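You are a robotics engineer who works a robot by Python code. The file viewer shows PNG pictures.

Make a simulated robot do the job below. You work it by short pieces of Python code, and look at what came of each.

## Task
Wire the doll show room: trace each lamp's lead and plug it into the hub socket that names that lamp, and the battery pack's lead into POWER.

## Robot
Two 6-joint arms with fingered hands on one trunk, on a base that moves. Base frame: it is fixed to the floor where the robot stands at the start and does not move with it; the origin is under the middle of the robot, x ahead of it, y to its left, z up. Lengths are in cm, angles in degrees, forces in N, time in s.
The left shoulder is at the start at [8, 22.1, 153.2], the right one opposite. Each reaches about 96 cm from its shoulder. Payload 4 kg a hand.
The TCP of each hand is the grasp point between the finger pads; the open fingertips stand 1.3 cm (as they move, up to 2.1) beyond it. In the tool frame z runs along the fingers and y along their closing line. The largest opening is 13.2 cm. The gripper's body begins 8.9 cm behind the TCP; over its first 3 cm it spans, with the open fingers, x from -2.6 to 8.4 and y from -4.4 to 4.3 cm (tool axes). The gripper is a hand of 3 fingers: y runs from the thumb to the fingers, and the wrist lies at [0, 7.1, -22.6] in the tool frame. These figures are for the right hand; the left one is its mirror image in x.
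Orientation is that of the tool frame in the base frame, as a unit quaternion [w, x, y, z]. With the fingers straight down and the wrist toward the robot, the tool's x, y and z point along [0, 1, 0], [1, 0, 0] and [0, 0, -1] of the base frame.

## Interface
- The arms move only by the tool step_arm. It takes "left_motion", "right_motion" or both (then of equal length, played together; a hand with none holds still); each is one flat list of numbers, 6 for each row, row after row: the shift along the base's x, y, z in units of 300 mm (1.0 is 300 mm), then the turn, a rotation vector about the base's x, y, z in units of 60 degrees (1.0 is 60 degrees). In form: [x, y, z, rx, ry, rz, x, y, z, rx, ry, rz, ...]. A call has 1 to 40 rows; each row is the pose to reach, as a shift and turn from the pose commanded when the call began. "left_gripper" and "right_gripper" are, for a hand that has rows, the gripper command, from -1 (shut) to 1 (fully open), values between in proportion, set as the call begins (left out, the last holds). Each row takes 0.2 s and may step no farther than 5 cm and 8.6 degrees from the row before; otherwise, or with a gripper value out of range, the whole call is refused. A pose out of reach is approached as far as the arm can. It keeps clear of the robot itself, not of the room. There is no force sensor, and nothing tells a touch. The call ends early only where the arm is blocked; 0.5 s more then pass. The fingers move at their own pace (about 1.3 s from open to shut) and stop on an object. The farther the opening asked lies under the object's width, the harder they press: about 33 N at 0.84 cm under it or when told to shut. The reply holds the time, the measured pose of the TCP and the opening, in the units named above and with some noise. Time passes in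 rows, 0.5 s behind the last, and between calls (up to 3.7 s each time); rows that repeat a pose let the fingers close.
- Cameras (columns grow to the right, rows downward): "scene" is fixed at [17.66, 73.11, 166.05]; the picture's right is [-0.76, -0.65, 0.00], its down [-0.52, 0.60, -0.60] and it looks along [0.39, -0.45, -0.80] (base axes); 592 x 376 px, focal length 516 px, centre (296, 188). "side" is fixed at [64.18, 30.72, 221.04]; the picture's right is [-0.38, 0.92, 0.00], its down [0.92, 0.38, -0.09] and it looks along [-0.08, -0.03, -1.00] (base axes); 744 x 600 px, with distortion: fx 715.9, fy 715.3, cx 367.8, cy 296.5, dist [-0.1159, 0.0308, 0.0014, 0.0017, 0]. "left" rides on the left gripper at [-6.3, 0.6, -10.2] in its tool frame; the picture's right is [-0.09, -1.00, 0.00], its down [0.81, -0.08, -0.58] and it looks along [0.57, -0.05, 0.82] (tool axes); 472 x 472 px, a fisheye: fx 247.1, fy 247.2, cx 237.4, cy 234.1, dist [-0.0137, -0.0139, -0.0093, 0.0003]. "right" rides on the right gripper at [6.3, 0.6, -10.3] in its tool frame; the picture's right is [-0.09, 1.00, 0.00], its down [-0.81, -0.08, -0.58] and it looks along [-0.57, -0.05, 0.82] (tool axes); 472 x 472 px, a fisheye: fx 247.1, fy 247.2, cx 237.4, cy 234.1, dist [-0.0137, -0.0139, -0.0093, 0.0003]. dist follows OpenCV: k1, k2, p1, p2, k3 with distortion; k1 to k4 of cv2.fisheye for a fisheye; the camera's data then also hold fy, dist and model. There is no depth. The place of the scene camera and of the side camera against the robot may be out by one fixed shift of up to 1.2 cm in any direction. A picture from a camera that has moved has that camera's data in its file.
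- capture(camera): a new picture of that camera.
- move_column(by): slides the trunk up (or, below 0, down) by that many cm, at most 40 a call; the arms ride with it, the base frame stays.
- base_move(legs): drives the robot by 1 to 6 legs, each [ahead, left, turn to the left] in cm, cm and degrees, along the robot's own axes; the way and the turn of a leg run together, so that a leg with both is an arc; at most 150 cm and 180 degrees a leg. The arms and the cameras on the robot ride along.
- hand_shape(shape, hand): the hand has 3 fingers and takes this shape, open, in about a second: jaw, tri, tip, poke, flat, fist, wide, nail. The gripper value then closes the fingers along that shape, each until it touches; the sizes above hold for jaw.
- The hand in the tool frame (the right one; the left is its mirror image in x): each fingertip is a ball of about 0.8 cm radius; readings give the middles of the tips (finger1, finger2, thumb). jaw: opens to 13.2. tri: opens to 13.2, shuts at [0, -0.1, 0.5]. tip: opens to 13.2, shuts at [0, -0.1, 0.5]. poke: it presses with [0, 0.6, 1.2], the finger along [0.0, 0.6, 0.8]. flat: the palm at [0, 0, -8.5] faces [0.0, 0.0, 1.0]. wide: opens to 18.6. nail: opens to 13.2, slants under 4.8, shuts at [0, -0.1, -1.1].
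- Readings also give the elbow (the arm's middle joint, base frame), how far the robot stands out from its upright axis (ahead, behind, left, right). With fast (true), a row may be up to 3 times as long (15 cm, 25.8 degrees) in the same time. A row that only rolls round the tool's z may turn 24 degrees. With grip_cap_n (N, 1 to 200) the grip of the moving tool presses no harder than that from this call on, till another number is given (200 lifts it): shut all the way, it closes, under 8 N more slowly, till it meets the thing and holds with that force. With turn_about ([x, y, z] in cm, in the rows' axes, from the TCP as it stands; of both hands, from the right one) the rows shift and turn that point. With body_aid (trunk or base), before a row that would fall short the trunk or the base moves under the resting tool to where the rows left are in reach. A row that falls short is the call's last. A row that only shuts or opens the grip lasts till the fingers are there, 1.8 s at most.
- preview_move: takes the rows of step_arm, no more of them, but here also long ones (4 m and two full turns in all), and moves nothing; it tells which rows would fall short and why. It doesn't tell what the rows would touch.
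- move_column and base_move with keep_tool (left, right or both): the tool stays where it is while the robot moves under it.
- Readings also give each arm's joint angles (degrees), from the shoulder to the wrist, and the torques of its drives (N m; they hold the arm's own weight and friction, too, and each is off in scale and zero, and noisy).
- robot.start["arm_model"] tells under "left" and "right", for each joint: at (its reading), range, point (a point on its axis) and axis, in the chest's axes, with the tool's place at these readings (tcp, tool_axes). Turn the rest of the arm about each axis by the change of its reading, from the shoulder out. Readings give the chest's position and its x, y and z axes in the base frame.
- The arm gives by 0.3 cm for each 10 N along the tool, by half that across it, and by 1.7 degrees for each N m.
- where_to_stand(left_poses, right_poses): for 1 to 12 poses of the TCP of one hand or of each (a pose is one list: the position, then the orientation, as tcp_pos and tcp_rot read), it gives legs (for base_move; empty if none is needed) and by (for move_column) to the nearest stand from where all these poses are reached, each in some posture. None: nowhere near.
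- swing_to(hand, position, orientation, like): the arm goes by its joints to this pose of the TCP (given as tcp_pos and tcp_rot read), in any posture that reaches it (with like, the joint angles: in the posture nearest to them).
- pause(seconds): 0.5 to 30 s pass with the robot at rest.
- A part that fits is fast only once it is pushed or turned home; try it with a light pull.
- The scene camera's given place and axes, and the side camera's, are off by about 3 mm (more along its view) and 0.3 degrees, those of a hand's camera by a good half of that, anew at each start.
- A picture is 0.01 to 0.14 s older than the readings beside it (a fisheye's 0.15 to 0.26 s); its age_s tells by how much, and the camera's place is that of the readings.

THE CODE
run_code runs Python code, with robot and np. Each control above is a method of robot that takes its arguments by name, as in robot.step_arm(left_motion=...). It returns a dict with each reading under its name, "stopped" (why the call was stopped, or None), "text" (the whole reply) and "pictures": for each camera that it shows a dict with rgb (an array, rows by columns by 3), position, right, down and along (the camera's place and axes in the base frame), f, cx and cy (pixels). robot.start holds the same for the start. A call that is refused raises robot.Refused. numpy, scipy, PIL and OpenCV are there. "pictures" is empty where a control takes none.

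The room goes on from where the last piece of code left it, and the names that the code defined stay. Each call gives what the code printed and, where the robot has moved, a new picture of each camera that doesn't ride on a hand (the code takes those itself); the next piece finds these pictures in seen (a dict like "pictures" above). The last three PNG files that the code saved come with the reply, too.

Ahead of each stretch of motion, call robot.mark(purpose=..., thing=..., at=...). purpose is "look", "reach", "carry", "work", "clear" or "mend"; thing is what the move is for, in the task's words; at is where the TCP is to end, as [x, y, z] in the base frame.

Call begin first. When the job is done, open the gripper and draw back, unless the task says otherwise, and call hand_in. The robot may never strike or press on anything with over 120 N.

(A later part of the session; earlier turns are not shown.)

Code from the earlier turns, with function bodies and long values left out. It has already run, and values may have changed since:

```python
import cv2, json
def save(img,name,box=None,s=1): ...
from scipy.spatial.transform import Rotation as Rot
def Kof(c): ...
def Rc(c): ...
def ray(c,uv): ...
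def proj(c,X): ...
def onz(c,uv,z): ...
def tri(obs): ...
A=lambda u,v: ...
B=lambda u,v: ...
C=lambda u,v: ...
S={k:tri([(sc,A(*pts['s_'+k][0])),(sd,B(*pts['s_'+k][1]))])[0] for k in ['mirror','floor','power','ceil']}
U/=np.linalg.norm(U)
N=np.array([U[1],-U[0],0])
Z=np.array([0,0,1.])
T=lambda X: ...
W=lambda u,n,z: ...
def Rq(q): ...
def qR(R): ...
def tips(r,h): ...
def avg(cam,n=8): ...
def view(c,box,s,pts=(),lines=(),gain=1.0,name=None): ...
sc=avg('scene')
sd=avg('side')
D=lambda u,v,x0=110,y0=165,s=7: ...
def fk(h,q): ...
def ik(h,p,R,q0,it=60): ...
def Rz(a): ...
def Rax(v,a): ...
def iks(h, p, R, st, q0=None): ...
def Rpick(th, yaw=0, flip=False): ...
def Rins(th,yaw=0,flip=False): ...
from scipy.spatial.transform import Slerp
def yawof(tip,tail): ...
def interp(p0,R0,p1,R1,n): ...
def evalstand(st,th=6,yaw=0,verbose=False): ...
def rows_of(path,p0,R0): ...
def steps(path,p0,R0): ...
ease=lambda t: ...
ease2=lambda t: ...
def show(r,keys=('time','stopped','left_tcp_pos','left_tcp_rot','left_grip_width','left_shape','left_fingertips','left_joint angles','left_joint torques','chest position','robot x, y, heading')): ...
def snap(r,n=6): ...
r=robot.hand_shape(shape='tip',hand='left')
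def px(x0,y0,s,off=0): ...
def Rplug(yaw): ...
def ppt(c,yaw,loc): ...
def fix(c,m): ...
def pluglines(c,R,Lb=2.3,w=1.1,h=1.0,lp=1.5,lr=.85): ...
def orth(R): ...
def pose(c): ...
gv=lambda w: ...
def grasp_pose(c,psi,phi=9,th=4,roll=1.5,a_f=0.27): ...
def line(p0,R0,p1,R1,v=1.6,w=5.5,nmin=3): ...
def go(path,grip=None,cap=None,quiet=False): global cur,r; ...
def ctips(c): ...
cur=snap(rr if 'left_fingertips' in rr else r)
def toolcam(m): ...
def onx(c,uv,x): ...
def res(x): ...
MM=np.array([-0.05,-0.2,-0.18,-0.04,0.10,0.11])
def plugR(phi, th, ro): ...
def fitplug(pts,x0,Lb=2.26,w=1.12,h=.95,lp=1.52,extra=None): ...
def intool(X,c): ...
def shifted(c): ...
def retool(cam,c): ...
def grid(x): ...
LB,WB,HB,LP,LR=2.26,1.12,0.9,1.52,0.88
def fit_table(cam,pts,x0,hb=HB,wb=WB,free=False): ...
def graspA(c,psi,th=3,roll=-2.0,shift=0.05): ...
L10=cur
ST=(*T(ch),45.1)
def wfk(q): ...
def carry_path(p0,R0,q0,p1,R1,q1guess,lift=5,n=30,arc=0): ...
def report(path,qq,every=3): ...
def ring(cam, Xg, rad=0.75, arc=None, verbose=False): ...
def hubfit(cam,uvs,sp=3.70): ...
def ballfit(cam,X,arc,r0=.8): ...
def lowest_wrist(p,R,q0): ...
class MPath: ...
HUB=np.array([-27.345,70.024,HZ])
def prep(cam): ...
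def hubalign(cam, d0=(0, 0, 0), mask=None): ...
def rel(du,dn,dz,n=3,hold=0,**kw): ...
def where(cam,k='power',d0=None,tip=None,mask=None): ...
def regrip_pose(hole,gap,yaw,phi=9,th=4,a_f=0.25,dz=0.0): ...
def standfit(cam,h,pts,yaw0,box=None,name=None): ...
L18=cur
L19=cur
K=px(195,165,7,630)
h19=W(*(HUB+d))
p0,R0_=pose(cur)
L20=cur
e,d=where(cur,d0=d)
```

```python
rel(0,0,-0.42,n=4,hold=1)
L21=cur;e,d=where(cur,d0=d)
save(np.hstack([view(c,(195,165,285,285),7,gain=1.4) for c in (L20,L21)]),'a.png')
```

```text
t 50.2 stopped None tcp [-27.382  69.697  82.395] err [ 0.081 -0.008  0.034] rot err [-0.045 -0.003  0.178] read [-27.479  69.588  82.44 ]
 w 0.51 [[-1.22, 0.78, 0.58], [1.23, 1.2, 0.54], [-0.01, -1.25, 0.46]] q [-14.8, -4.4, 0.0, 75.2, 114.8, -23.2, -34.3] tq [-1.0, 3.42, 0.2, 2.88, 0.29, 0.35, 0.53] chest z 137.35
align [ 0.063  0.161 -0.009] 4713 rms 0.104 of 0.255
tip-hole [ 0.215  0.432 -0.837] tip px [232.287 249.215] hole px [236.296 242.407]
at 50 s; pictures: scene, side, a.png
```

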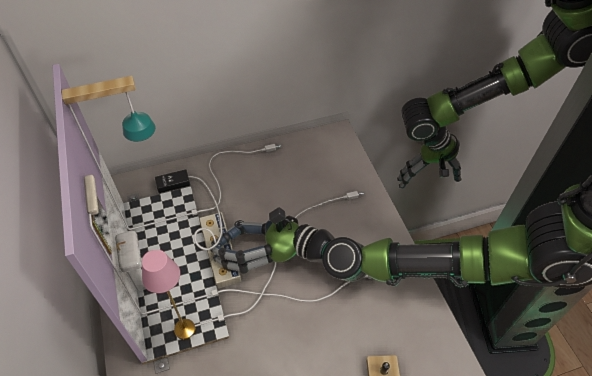

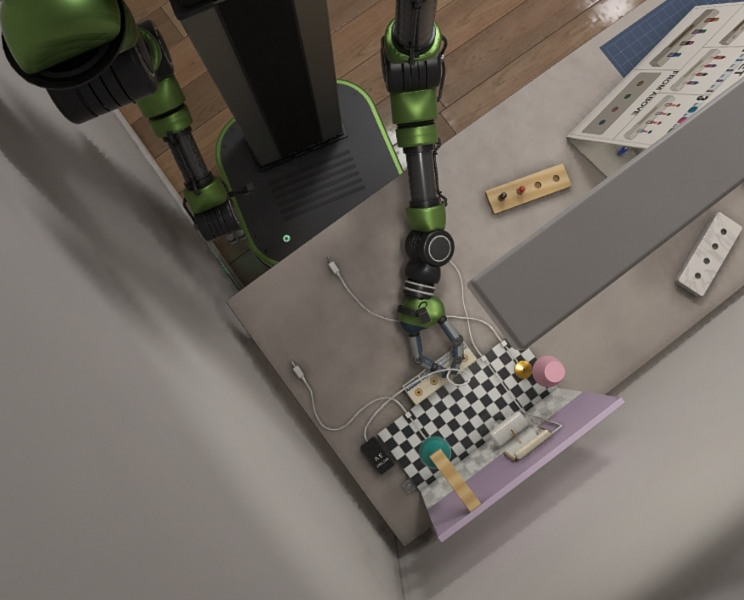

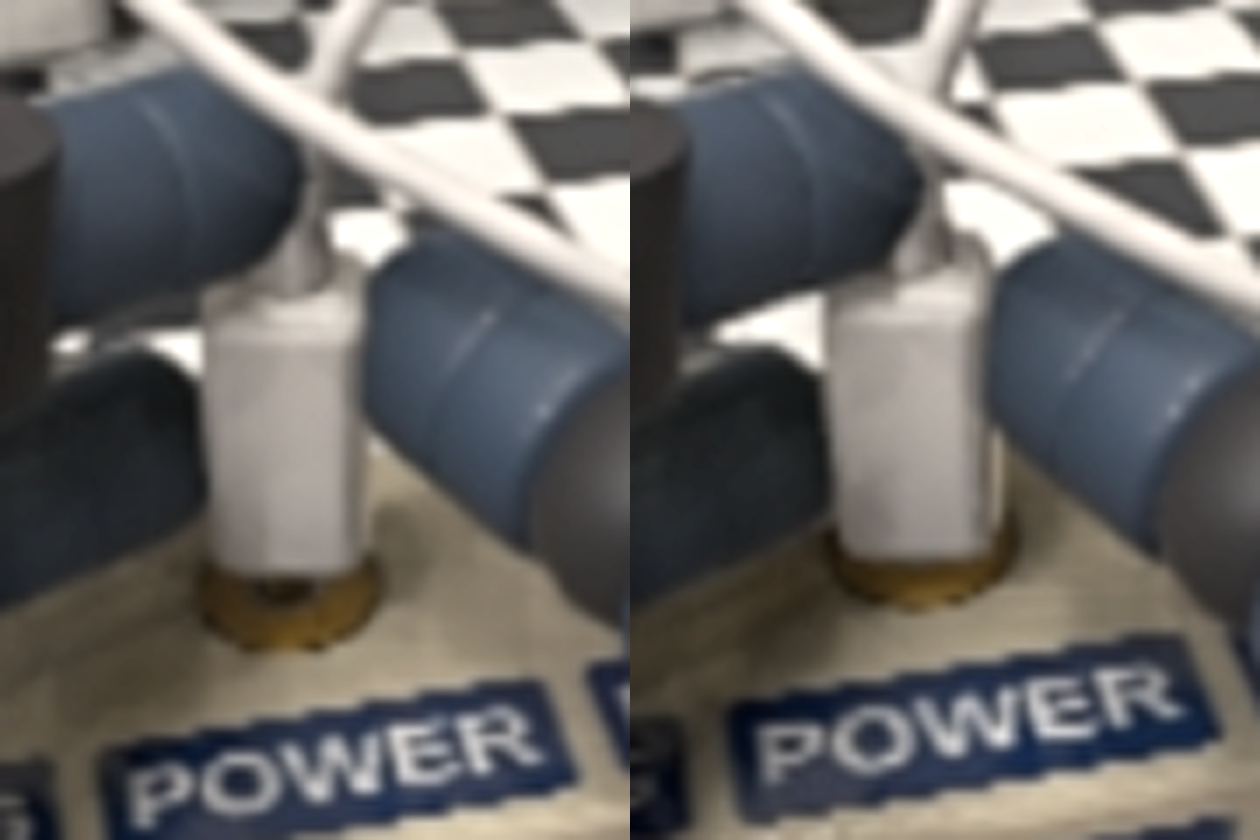

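```python
def press_pose(hole,gap,yaw,w=1.7,lat=0.45,th=6,above=0.15,fw=0.0):
    R=Rins(th,yaw);Rp=Rz(yaw)@np.array([-Z,U,-N]).T
    ball=hole+Z*(gap+LB+0.8+above)+Rp[:,1]*lat+Rp[:,2]*fw
    return ball-R@np.array([1.22,0.8+w/2,0.54]),R
def over_path(p0,R0,p1,R1,n=8,hold=2):
    sl=Slerp([0,1],Rot.from_matrix([R0,R1]));path=[(p0,R0)]*hold;dv=p1-p0
    for t in np.linspace(0,1,n+1)[1:]:
        sz=ease2(min(1,t/0.8));sx=ease(np.clip((t-0.55)/0.45,0,1))
        path.append((p0+dv*[sx,sx,sz]+Z*0.15*np.sin(np.pi*t)**2,sl(sz).as_matrix()))
    return path
h21=W(*(HUB+d));p0,R0_=pose(cur)
p1,R1=press_pose(h21,0.28,-10);print(T(p1-p0))
p1=p1+Z*0.3   # the arm is still sprung by the push
go(over_path(p0,R0_,p1,R1),grip=gv(1.7))
L22=cur;e,d=where(cur,d0=d)
h22=W(*(HUB+d));print('tips rel hole',[T(t-h22) for t in ctips(cur)])
view(cur,(180,165,300,305),7,gain=1.4,name='a.png')
```

```text
[-1.01  -0.123  2.825]
t 53.2 stopped None tcp [-28.313  69.519  85.073] err [ 0.079 -0.054 -0.448] rot err [ 0.099  0.284 -0.228] read [-28.378  69.627  85.11 ]
 w 1.79 [[-1.17, 1.69, 0.54], [1.22, 1.74, 0.53], [0.01, -1.8, 0.4]] q [-16.0, -5.7, 0.0, 81.3, 113.5, -22.3, -23.2] tq [-0.99, 8.17, -0.05, 7.18, 0.04, -0.7, -0.17] chest z 137.28
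align [ 0.05   0.131 -0.037] 17034 rms 0.07 of 0.197
tip-hole [-1.09   0.094  1.796] tip px [232.287 249.215] hole px [213.215 271.621]
tips rel hole [array([0.522, 0.314, 5.754]), array([0.63 , 0.065, 3.379]), array([-2.86 , -0.565,  4.578])]
at 53 s; pictures: scene, side, a.png
```

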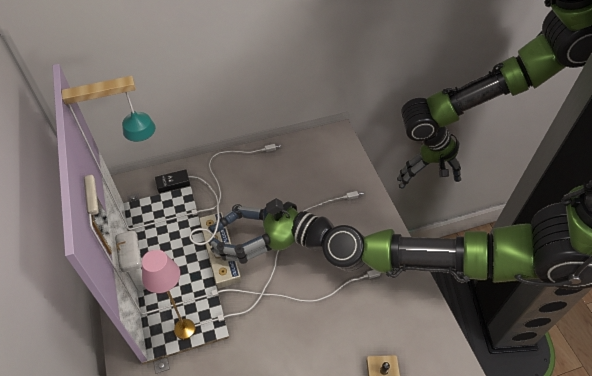

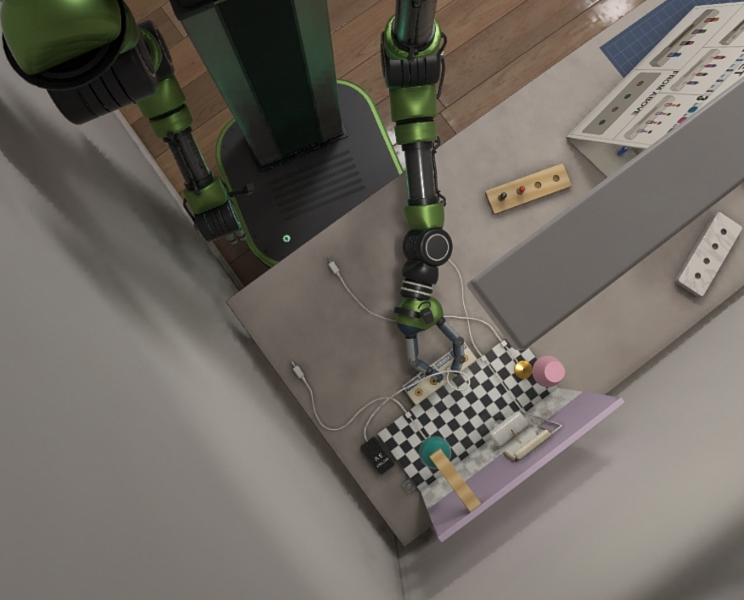

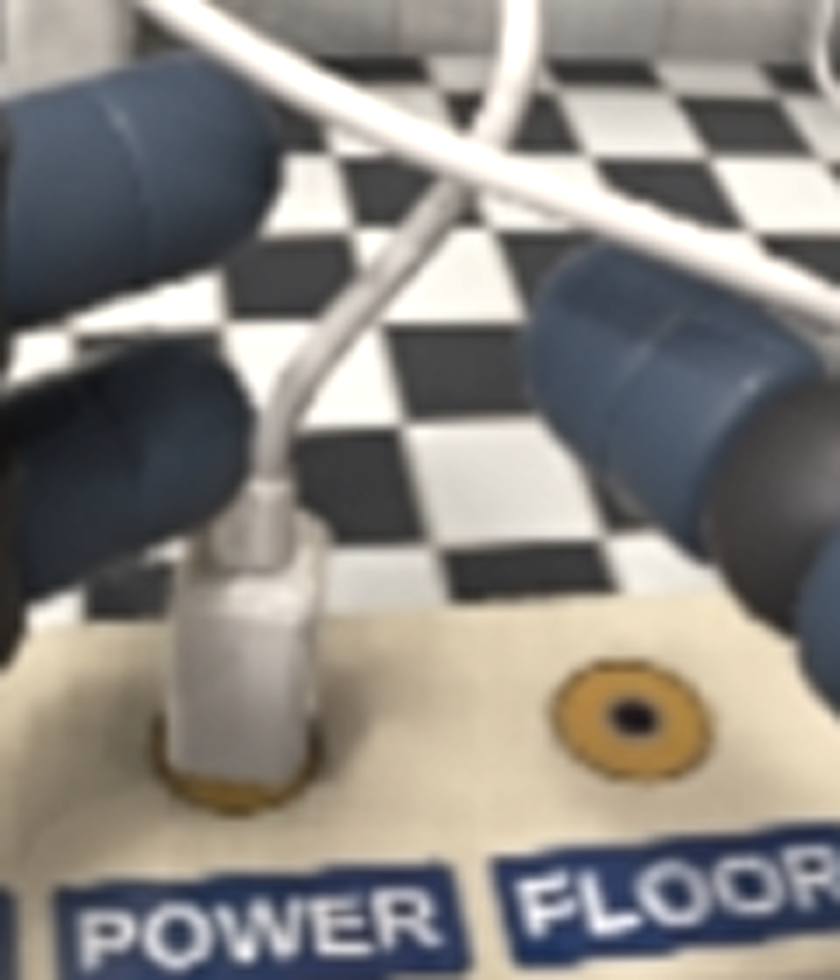

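```python
K=px(180,165,7)
x,p,R=standfit(L22,h22,[((LB/2,WB/2,HB/2),K(165,772)),((LB/2,-WB/2,HB/2),K(300,790)),((-LB/2,-WB/2,HB/2),K(312,628)),((-LB/2,WB/2,HB/2),K(168,612)),((-LB/2-LR,0,0),K(264,485))],-25)
p0,R0_=pose(cur)
dv=W(-0.2,0,-0.85)
go([(p0+dv*[min(1,2.5*t),min(1,2.5*t),ease2(t)],R0_) for t in np.linspace(0,1,6)[1:]]+[(p0+dv,R0_)])
L23=cur;e,d=where(cur,d0=d)
h23=W(*(HUB+d));print('tips rel hole',[T(t-h23) for t in ctips(cur)])
save(np.hstack([view(c,(185,205,255,295),9,gain=1.4) for c in (L22,L23)]),'a.png')
```

```text
gap,yaw,tiltU,tiltN [  0.13  -13.014  -4.322   1.402] [ 0.2  0.2 -0.9  0.   0.6 -0.6  0.6 -1.  -0.9  1.2 -0.7  0.2  0.6]
tips in plug axes [[-4.439  0.813 -0.579]
 [-2.087  0.766 -0.151]
 [-3.416 -2.725 -0.405]]
t 54.7 stopped None tcp [-28.566  69.624  84.688] err [-0.053  0.105  0.466] rot err [ 0.426 -0.045  0.038] read [-28.608  69.614  84.68 ]
 w 1.83 [[-1.17, 1.69, 0.54], [1.22, 1.74, 0.53], [0.01, -1.8, 0.4]] q [-16.3, -5.0, 0.0, 79.6, 116.8, -22.6, -27.0] tq [-2.12, 2.56, 0.16, 2.32, 0.27, -0.03, 0.85] chest z 137.35
align [ 0.07   0.243 -0.019] 14798 rms 0.074 of 0.204
tip-hole [-1.354  0.107  1.399] tip px [232.287 249.215] hole px [209.129 268.023]
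tips rel hole [array([0.246, 0.299, 5.363]), array([0.36 , 0.065, 2.987]), array([-3.133, -0.57 ,  4.171])]
at 55 s; pictures: scene, side, a.png
```

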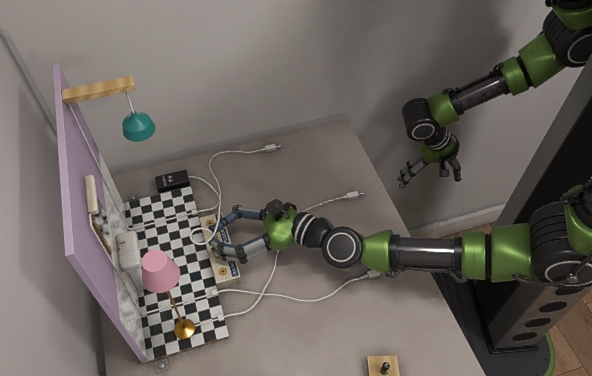

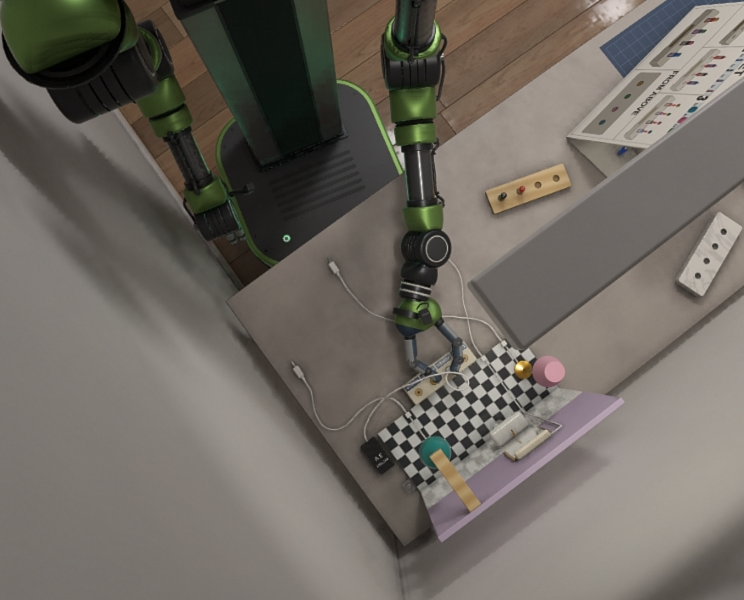

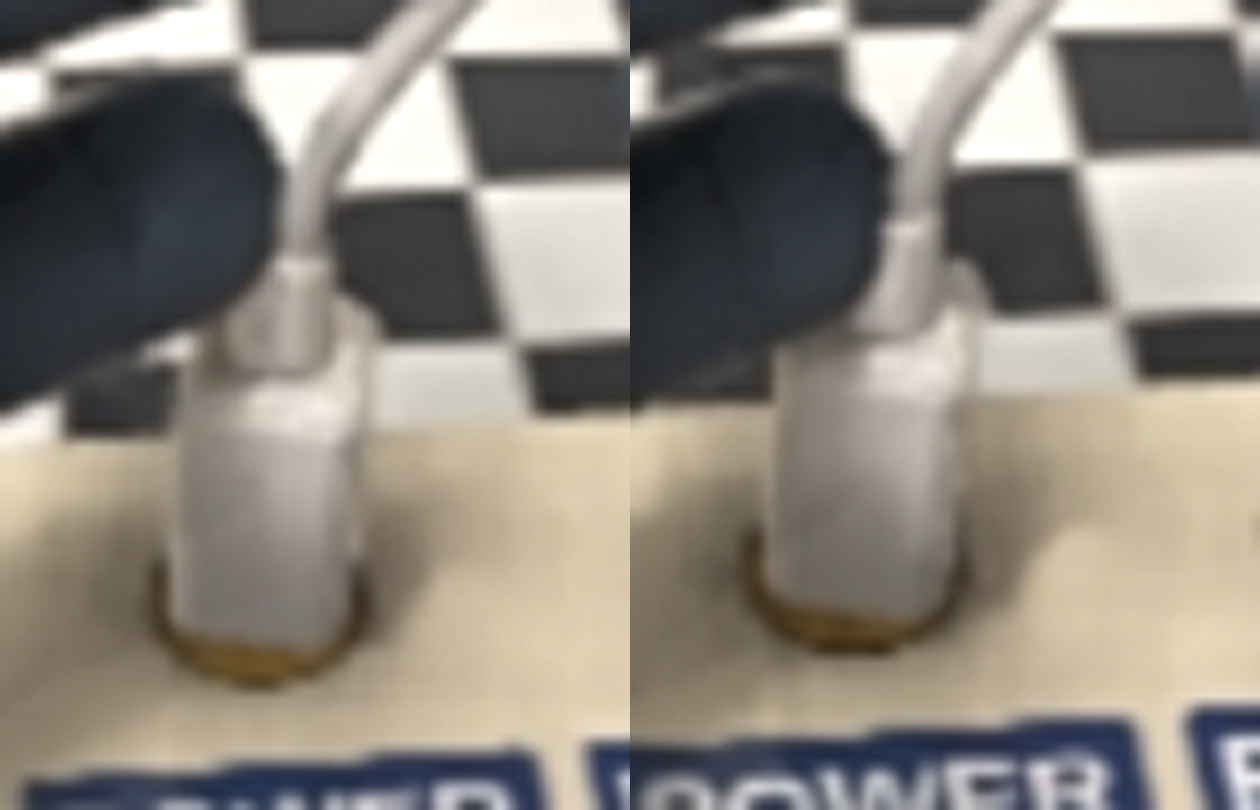

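```python
rel(0,0,-0.4,n=3,hold=1)
L24=cur;e,d=where(cur,d0=d)
h24=W(*(HUB+d));print('tips rel hole',[T(t-h24) for t in ctips(cur)])
def rect(cam,h,yaw=0,half=2.0,s=150):
    # view resampled on the vertical plane through the socket
    c=fix(cam,MM);aa,zz=np.meshgrid(np.arange(-half,half,1/s),np.arange(3.6,-1.6,-1/s))
    X=h+(-aa[...,None])*(Rz(yaw)@U)+zz[...,None]*Z;uv=proj(c,X.reshape(-1,3)).reshape(*aa.shape,2).astype(np.float32)
    im=np.clip(cv2.remap(cam['rgb'],uv[...,0],uv[...,1],cv2.INTER_CUBIC)*1.5,0,255).astype(np.uint8)
    for z in(-0.4,1.8): im[int((3.6-z)*s),::4]=(0,255,0)
    return im
save(np.hstack([rect(c,h,half=1.3) for c,h in((L22,h22),(L23,h23),(L24,h24))]),'a.png')
```

```text
t 55.7 stopped None tcp [-28.534  69.415  84.587] err [ 0.032 -0.209  0.299] rot err [ 0.279 -0.129 -0.066] read [-28.654  69.478  84.6  ]
 w 1.72 [[-1.17, 1.69, 0.54], [1.16, 1.72, 0.61], [0.01, -1.8, 0.4]] q [-16.4, -4.9, 0.0, 79.0, 117.9, -22.7, -28.5] tq [-2.88, 0.52, 0.22, -0.47, 0.52, 0.21, 1.49] chest z 137.3
align [ 0.1    0.056 -0.013] 14192 rms 0.076 of 0.206
tip-hole [-1.35   0.099  1.295] tip px [232.287 249.215] hole px [209.212 266.922]
tips rel hole [array([0.247, 0.272, 5.262]), array([0.328, 0.132, 2.936]), array([-3.13 , -0.594,  4.063])]
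at 56 s; pictures: scene, side, a.png
```

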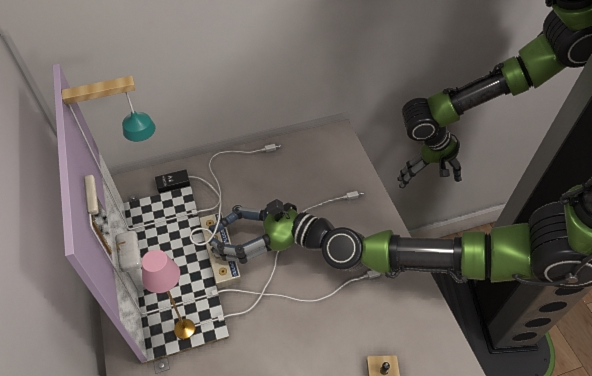

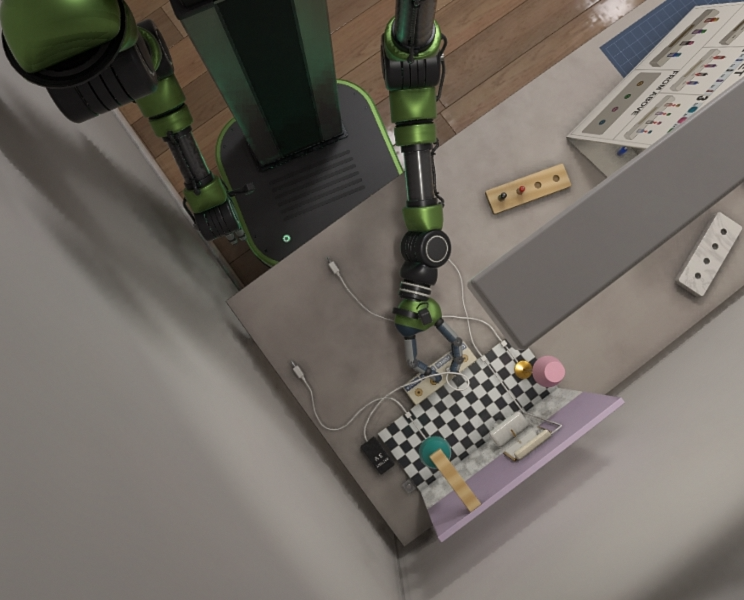

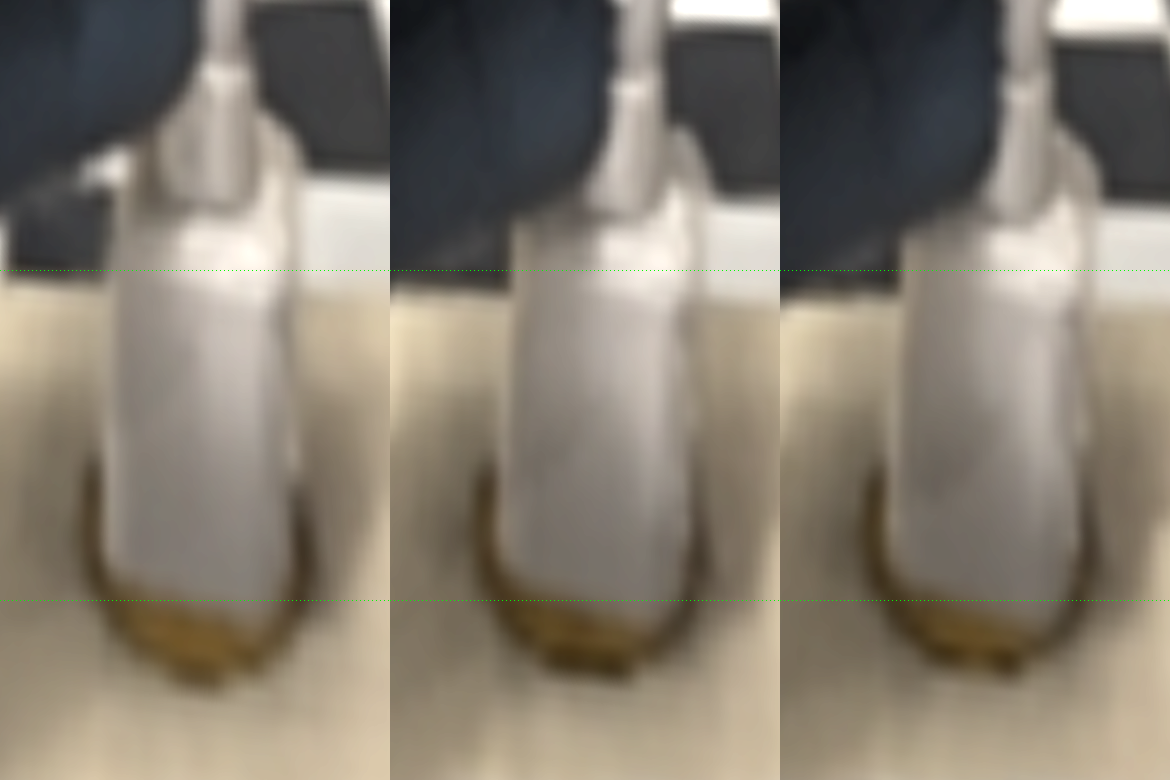

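```python
sc24=avg('scene');sd24=avg('side')
view(cur,(0,0,472,472),2,gain=1.2,name='a.png')
view(sc24,(160,165,290,285),8,gain=1.4,name='b.png')
view(sd24,(350,320,490,450),8,gain=1.4,name='c.png')
```

```text
at 56 s; pictures: a.png, b.png, c.png
```

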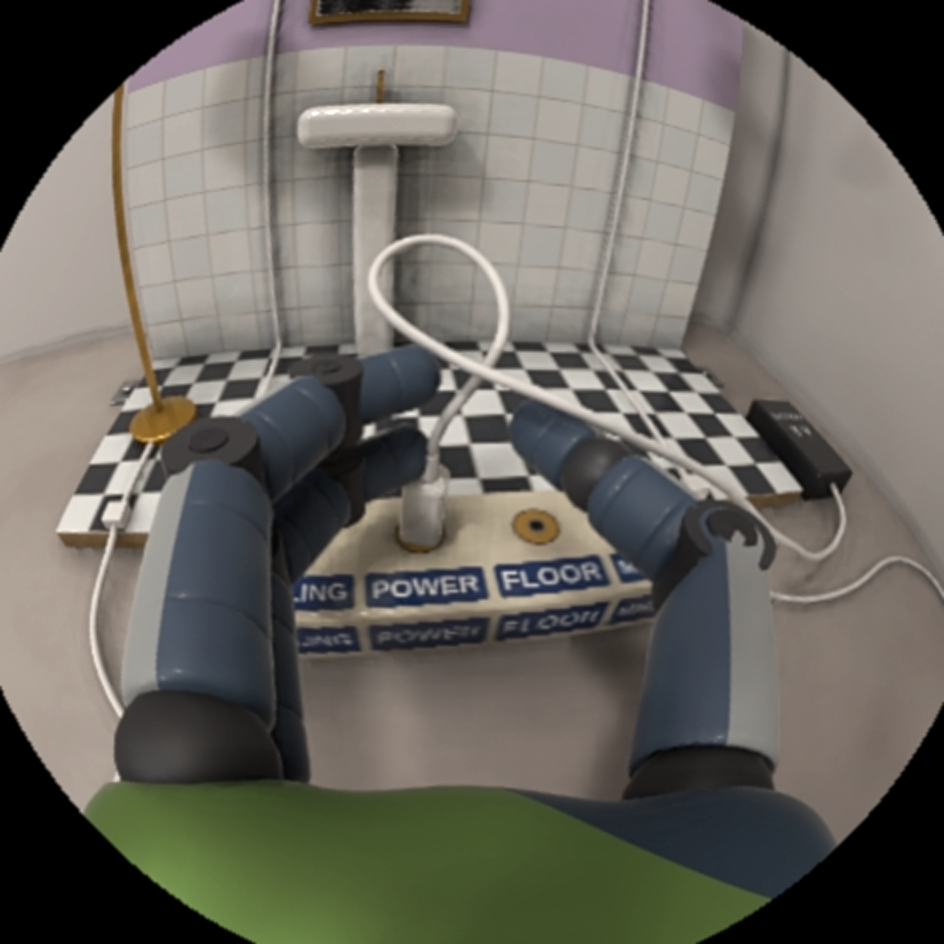

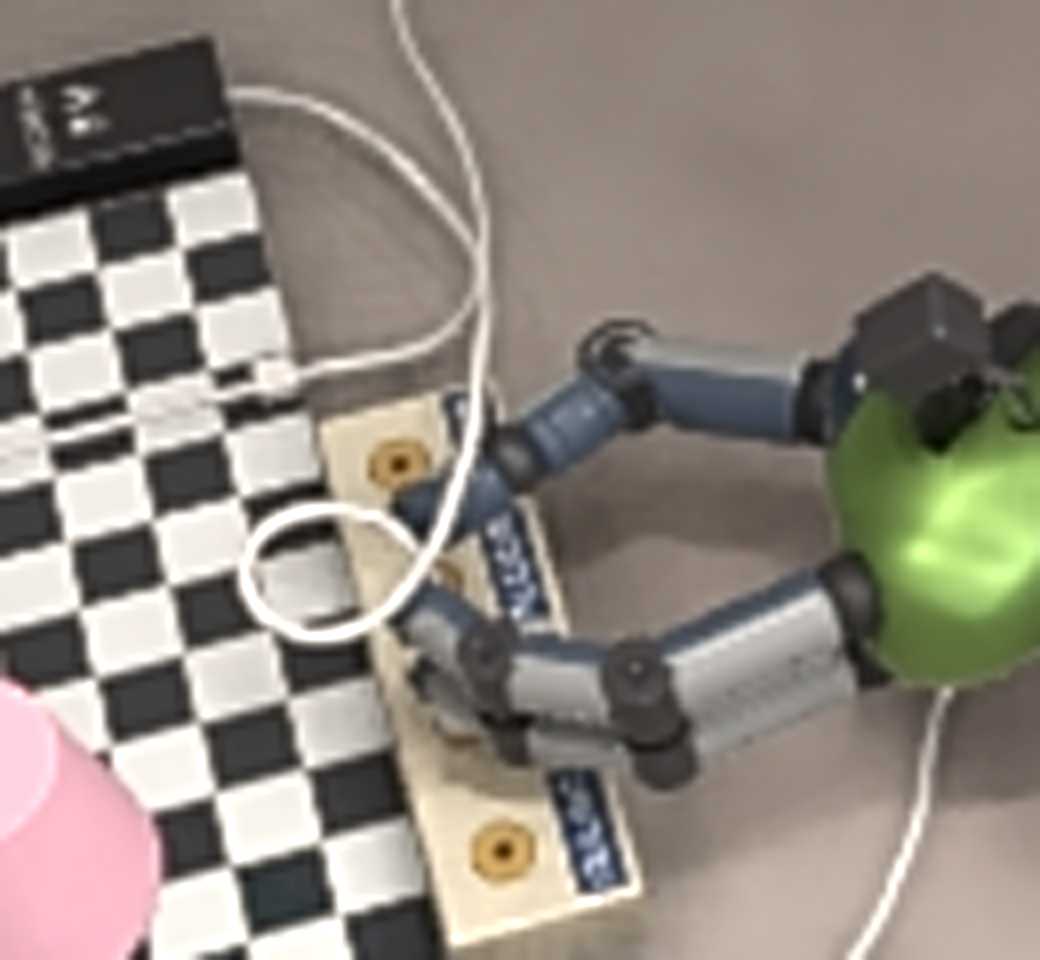

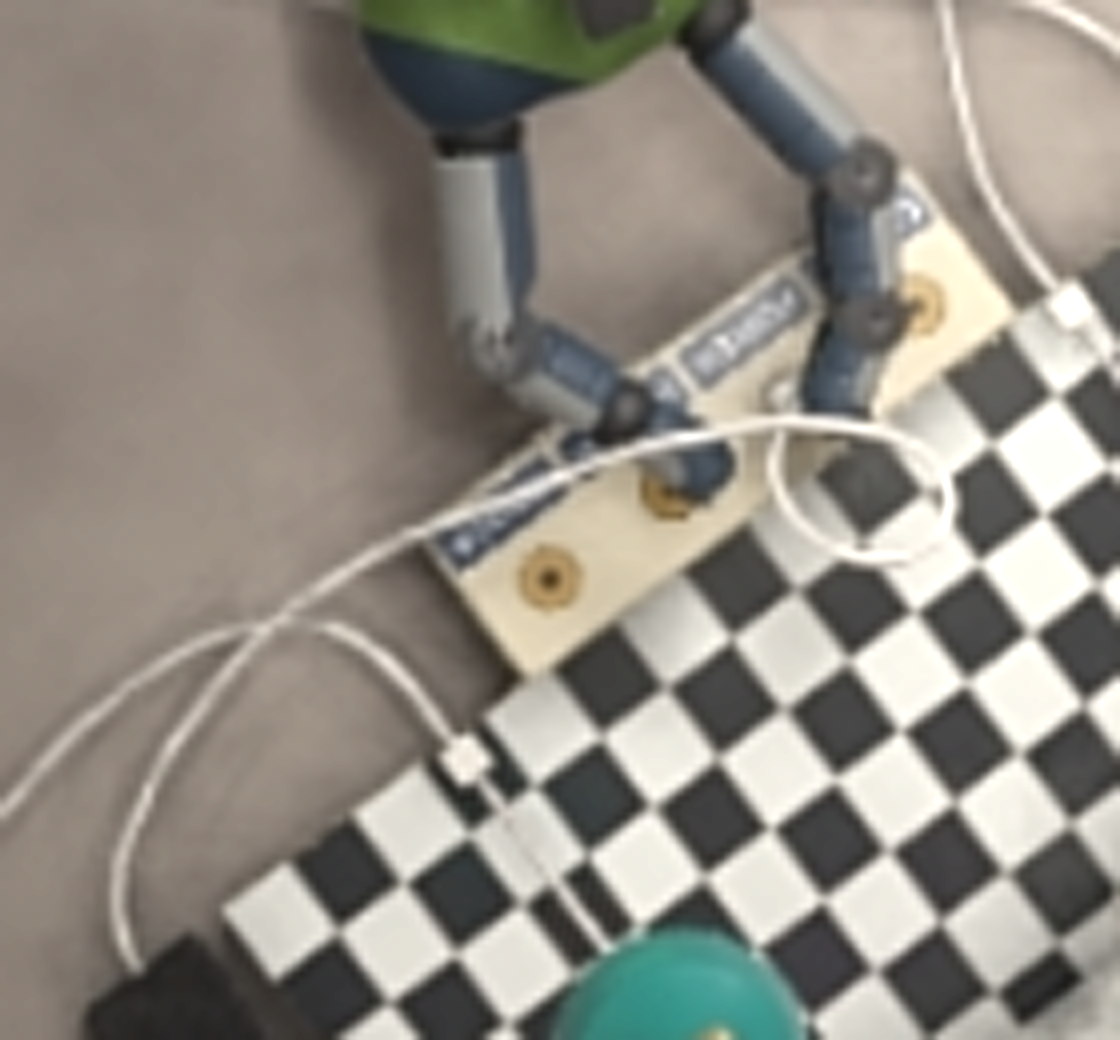

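```python
def back_path(p0,R0,q0,p1,R1,q1guess,n=28,up=1.2,arc=2.5,spring=0.0):
    qa,_=iks('left',p0,R0,ST,q0);qb,e=iks('left',p1,R1,ST,q1guess);assert e<.05
    path=[];qq=[]
    for t in np.linspace(0,1,n+1)[1:]:
        tt=np.clip((t-0.05)/0.95,0,1);s=ease(tt)*0.6+0.4*tt
        sr=np.clip((s-0.06)/0.94,0,1)
        _,R,_,_=wfk(qa+(qb-qa)*sr)
        dv=T(p1-p0);su=ease(np.clip((s-0.12)/0.88,0,1))
        p=p0+W(dv[0]*su,dv[1]*s,dv[2]*s**2)+Z*(up*min(1,t/0.1)*(1-s)+arc*np.sin(np.pi*s)**2)
        if t==1: R=R1
        q,e=iks('left',p,R,ST,qa if not qq else qq[-1]);qq.append(q);path.append((p+Z*spring*min(1,t/0.1),R))
    return path,np.array(qq)
PC={'floor':(W(-33.56,40.4,78.6),-3.1),'mirror':(W(-15.45,43.46,78.6),-0.1),'ceil':(W(-51.6,52.95,78.6),-2.0)}
pg,Rg,tp=graspA(*PC['floor'],th=2,roll=-2.3)
p0,R0_=pose(cur)
path,qq=back_path(p0,R0_,r['left_joint angles'],pg+Z*2.8,Rg,[-35,-5,0,110,30,-75,135],spring=0.75,up=0.5)
report(path,qq);print(steps(path,p0,R0_))
print(robot.preview_move(left_motion=rows_of(path,p0,R0_))['text'])
```

```text
0 [-28.5  69.4  85. ] [-16.  -5.  80. 115. -23. -26.] wrist [-17.6  48.5  87.3]
3 [-28.5  67.8  85.9] [-18.  -8.  83. 116. -21. -26.] wrist [-17.6  46.9  88.1]
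6 [-28.6  65.   86.2] [-13. -11.  88. 105. -33.  -9.] wrist [-14.5  46.1  89. ]
9 [-29.   61.4  87. ] [ -8. -14.  95.  93. -49.  12.] wrist [-11.5  46.1  91.6]
12 [-29.9  57.3  87.6] [ -5. -15. 103.  82. -63.  35.] wrist [-10.2  46.8  95.6]
15 [-31.1  53.1  87.2] [ -8. -14. 109.  71. -72.  58.] wrist [-11.9  47.3  99.9]
18 [-32.3  49.   85.9] [-15. -12. 113.  58. -76.  83.] wrist [-16.1  46.8 103.1]
21 [-33.1  45.3  84.4] [-25. -10. 113.  45. -77. 106.] wrist [-21.   45.2 104.8]
24 [-33.5  42.4  83.4] [-32.  -8. 113.  34. -77. 126.] wrist [-25.1  43.1 105.6]
27 [-33.6  40.5  83. ] [-37.  -7. 112.  26. -78. 140.] wrist [-27.4  41.6 105.8]
max dq [3.174 1.302 2.566 4.429 5.333 8.078]
(np.float64(1.4987059858117802), np.float64(5.918917744543104))
every row is in reach
left fingertips at the last pose, as now bent (base frame): [[49.0, 19.4, 81.8], [47.5, 17.4, 81.8], [51.2, 16.4, 81.8]]
at 56 s; pictures: scene, side
```

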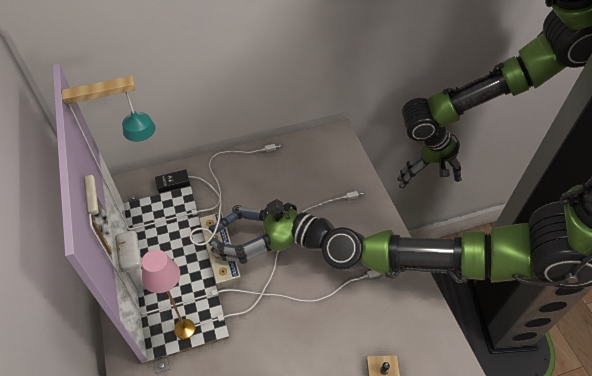

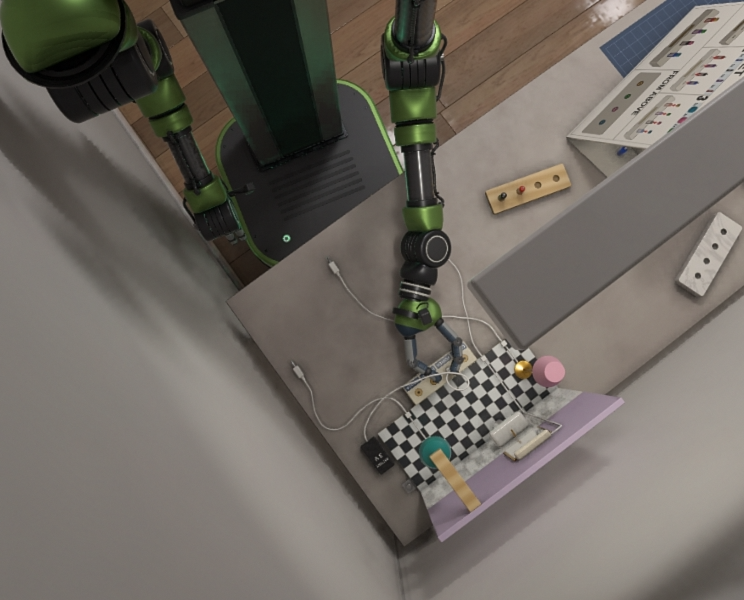

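```python
robot.mark(purpose='reach',thing="floor lamp's plug",at=[float(v) for v in pg])
go(path,grip=gv(2.6))
L25=cur;sc25=avg('scene');sd25=avg('side')
view(cur,(205,155,275,245),10,gain=1.5,name='a.png')
view(sc25,(150,150,310,330),6,gain=1.4,name='b.png')
view(sd25,(340,310,500,460),7,gain=1.4,name='c.png')
```

```text
t 61.8 stopped None tcp [-33.759  40.57   82.253] err [-0.178  0.103 -0.734] rot err [-0.456  0.261  0.523] read [-33.632  40.518  82.19 ]
 w 2.52 [[-1.17, 2.07, 0.51], [1.2, 2.12, 0.6], [0.01, -2.22, 0.43]] q [-37.1, -6.3, 0.0, 111.6, 26.2, -77.9, 140.1] tq [-0.87, 6.44, -0.07, 7.01, 0.26, 0.54, 0.05] chest z 137.38
at 62 s; pictures: scene, side, a.png, b.png, c.png
```

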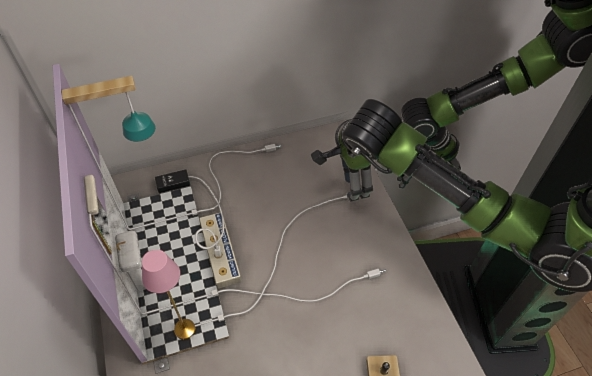

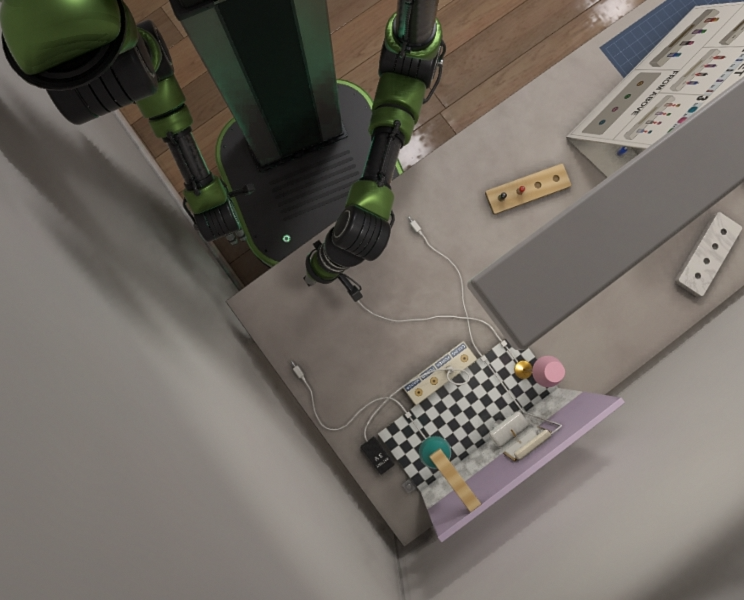

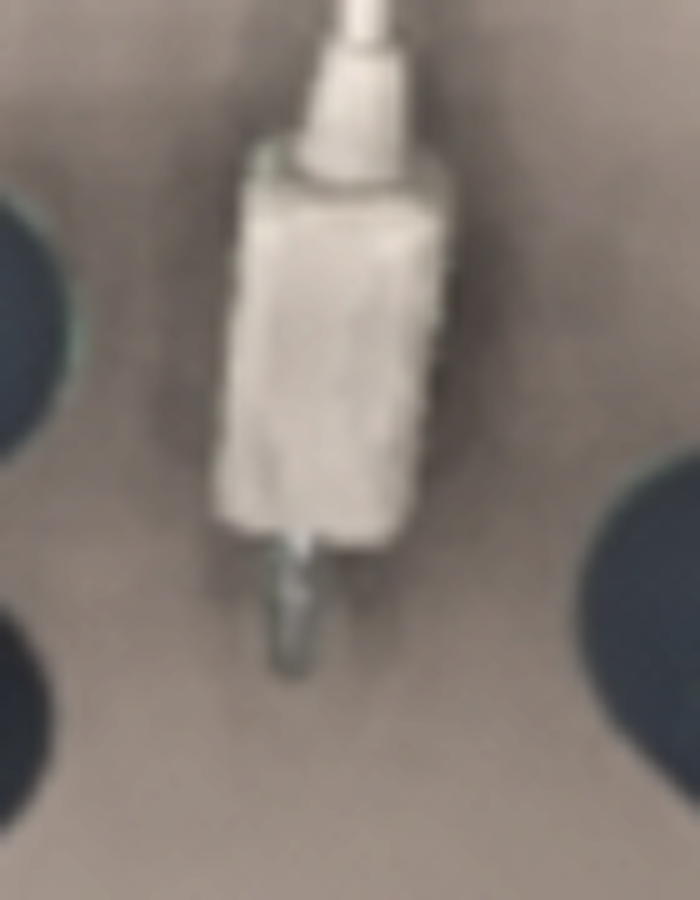

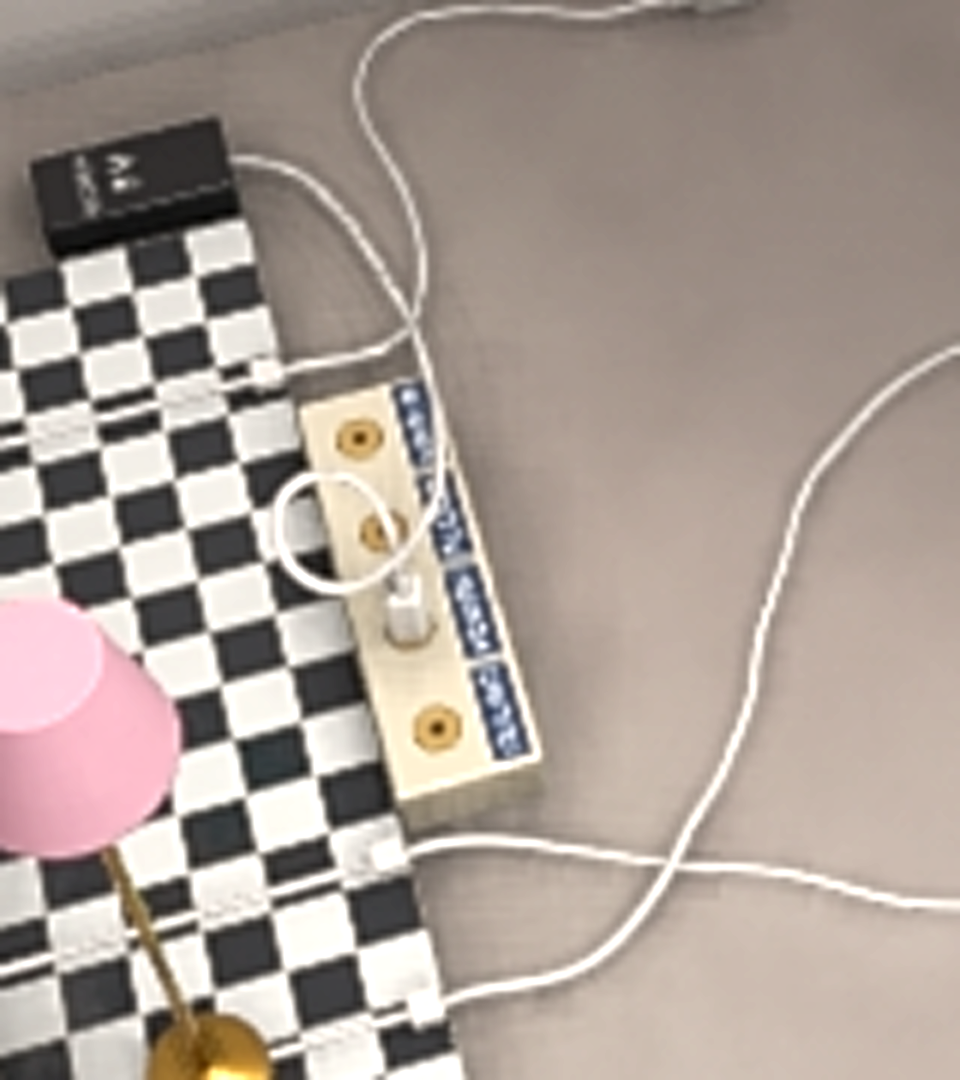

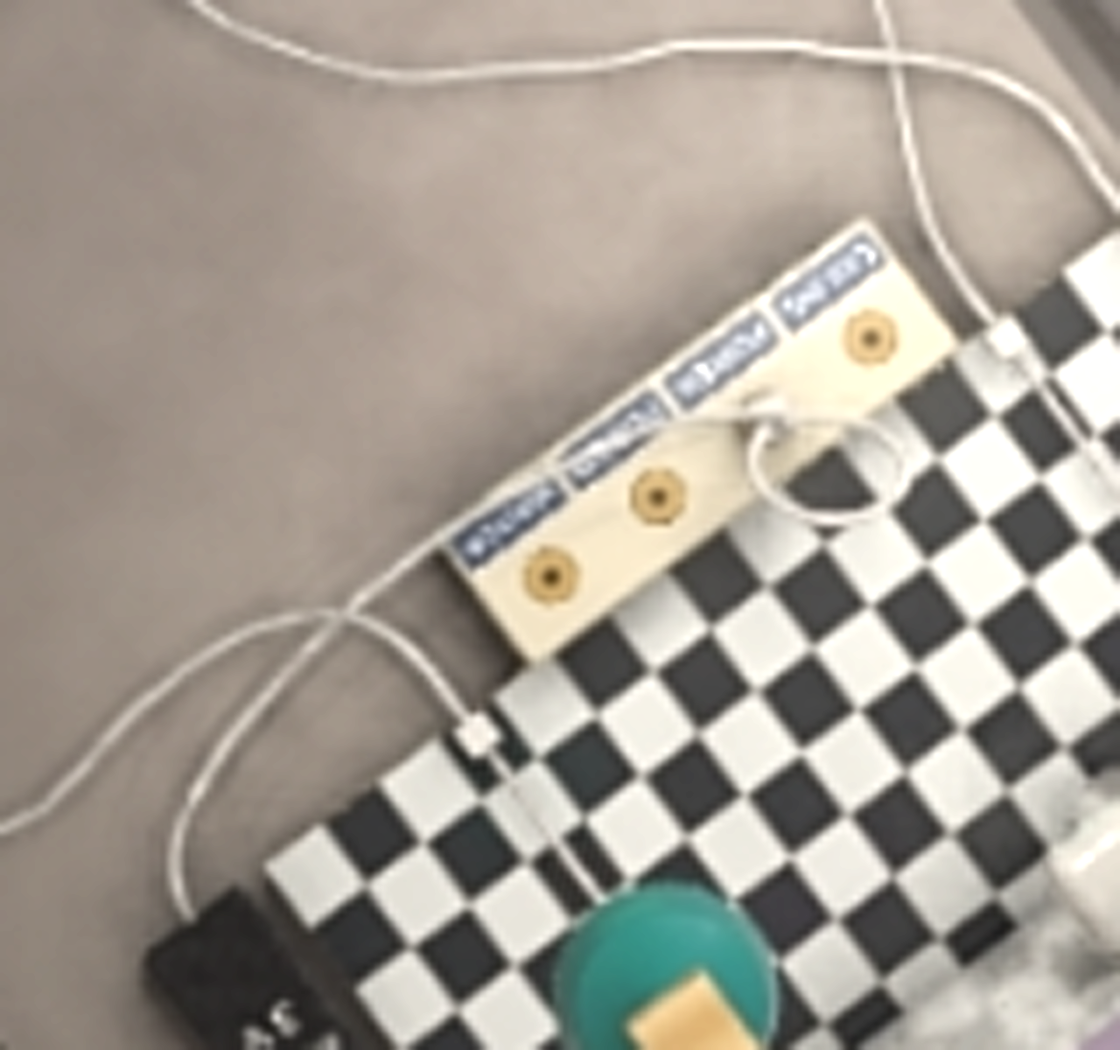

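```python
SH=np.array(W(*HUB))-S['power'];print(SH,T(SH))
Kb=px(150,150,6);Kc=px(340,310,7)
sidepl=np.array([Kc(*p) for p in [(190,915),(175,850),(200,785),(260,705),(345,615),(440,540),(530,485),(610,445),(690,418),(770,412),(850,420),(895,445),(900,480),(870,512),(820,520),(770,500),(752,465),(765,425)]])
scpl=np.array([Kb(*p) for p in [(235,160),(290,170),(340,215),(385,275),(415,330),(435,400),(443,470),(430,525),(400,565),(360,590),(320,590),(285,565),(273,525),(290,490),(330,473),(370,490),(392,530),(400,575)]])
def dens(P,n=20): return np.concatenate([np.linspace(a,b,n,endpoint=False) for a,b in zip(P,P[1:])])
dsc=dens(scpl)
for i,uv in enumerate(sidepl):
    lo,hi=max(0,(i-2)*20),min(len(dsc),(i+3)*20)
    best=min((tri([(sd,uv),(sc,q)]) for q in dsc[lo:hi]),key=lambda t:abs(t[1][0]-0.15))
    zs=np.arange(78,92,.1);X=np.array([onz(sd,uv,z) for z in zs]);pp=proj(sc,X+N*0.28);dd=np.linalg.norm(pp[:,None]-dsc[None,lo:hi],axis=2).min(1);j=dd.argmin()
    print(i,T(X[j]+SH+N*.13).round(1),dd[j].round(2))
K=px(205,155,10)
pts=[((1,1,1),K(213,533)),((1,-1,1),K(403,556)),((-1,1,1),K(243,205)),((-1,-1,1),K(450,222)),((-1,1,-1),K(258,135)),((-1,-1,-1),K(452,148)),('rel',K(366,42)),('tip',K(287,682))]
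x,(p,R)=fit_table(L25,pts,[-33.5,40.4,-3]);fit_table(L25,pts,[-33.5,40.4,-3],free=True)
```

```text
[-0.614 -0.215 -0.952] [ 0.415 -0.501 -0.952]
0 [-48.3  71.6  79.4] 0.09
1 [-47.6  70.   79. ] 0.08
2 [-46.   69.   78.6] 0.17
3 [-43.3  68.1  79.1] 0.1
4 [-39.9  67.5  80. ] 0.09
5 [-36.5  67.3  80.8] 0.09
6 [-33.6  67.7  78.9] 0.1
7 [-31.3  68.   82.1] 0.11
8 [-29.1  68.6  83.4] 0.12
9 [-27.4  69.7  84.4] 0.13
10 [-25.9  71.   85.8] 0.16
11 [-25.5  72.1  87. ] 0.12
12 [-26.3  72.6  90.9] 0.08
13 [-27.1  73.1  87.4] 0.04
14 [-28.3  72.4  88.2] 0.08
15 [-29.   71.3  87.4] 0.19
16 [-28.8  70.3  86.6] 0.05
17 [-27.7  69.9  83.9] 0.05
[-33.63   40.287  -3.285] [ 0.6 -0.5 -0.5 -0.8  0.8 -0.8 -0.6 -0.3  0.3  0.4 -0.8  1.2  0.1 -0.2  0.2  1.3]
[-33.638  40.604  -3.269  -5.685  -0.449   0.622] [ 0.2 -0.  -0.2 -0.4  0.2  0.1 -0.1  0.6 -0.2 -0.5 -0.2  0.3  0.1 -0.4  0.2  0.3]
at 62 s; pictures: none, as the robot has not moved
```

```python
pg,Rg,tp=graspA(p,x[2],th=2,roll=-2.3)
p0,R0_=pose(cur)
go(line(p0,R0_,pg+Z*0.35,Rg,v=0.7))
L26=cur
save(np.hstack([view(c,(205,160,275,260),9,gain=1.6) for c in (L10,L26)]),'a.png')
```

```text
t 63.1 stopped None tcp [-33.536  40.377  79.827] err [0.116 0.024 0.04 ] rot err [-0.237  0.204  0.192] read [-33.593  40.331  79.72 ]
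 w 2.52 [[-1.17, 2.07, 0.51], [1.2, 2.12, 0.6], [0.01, -2.22, 0.43]] q [-37.5, -7.2, 0.0, 108.5, 26.4, -74.1, 138.0] tq [-0.9, 6.04, 0.16, 6.84, 0.26, 0.5, -0.02] chest z 137.38
at 63 s; pictures: scene, side, a.png
```

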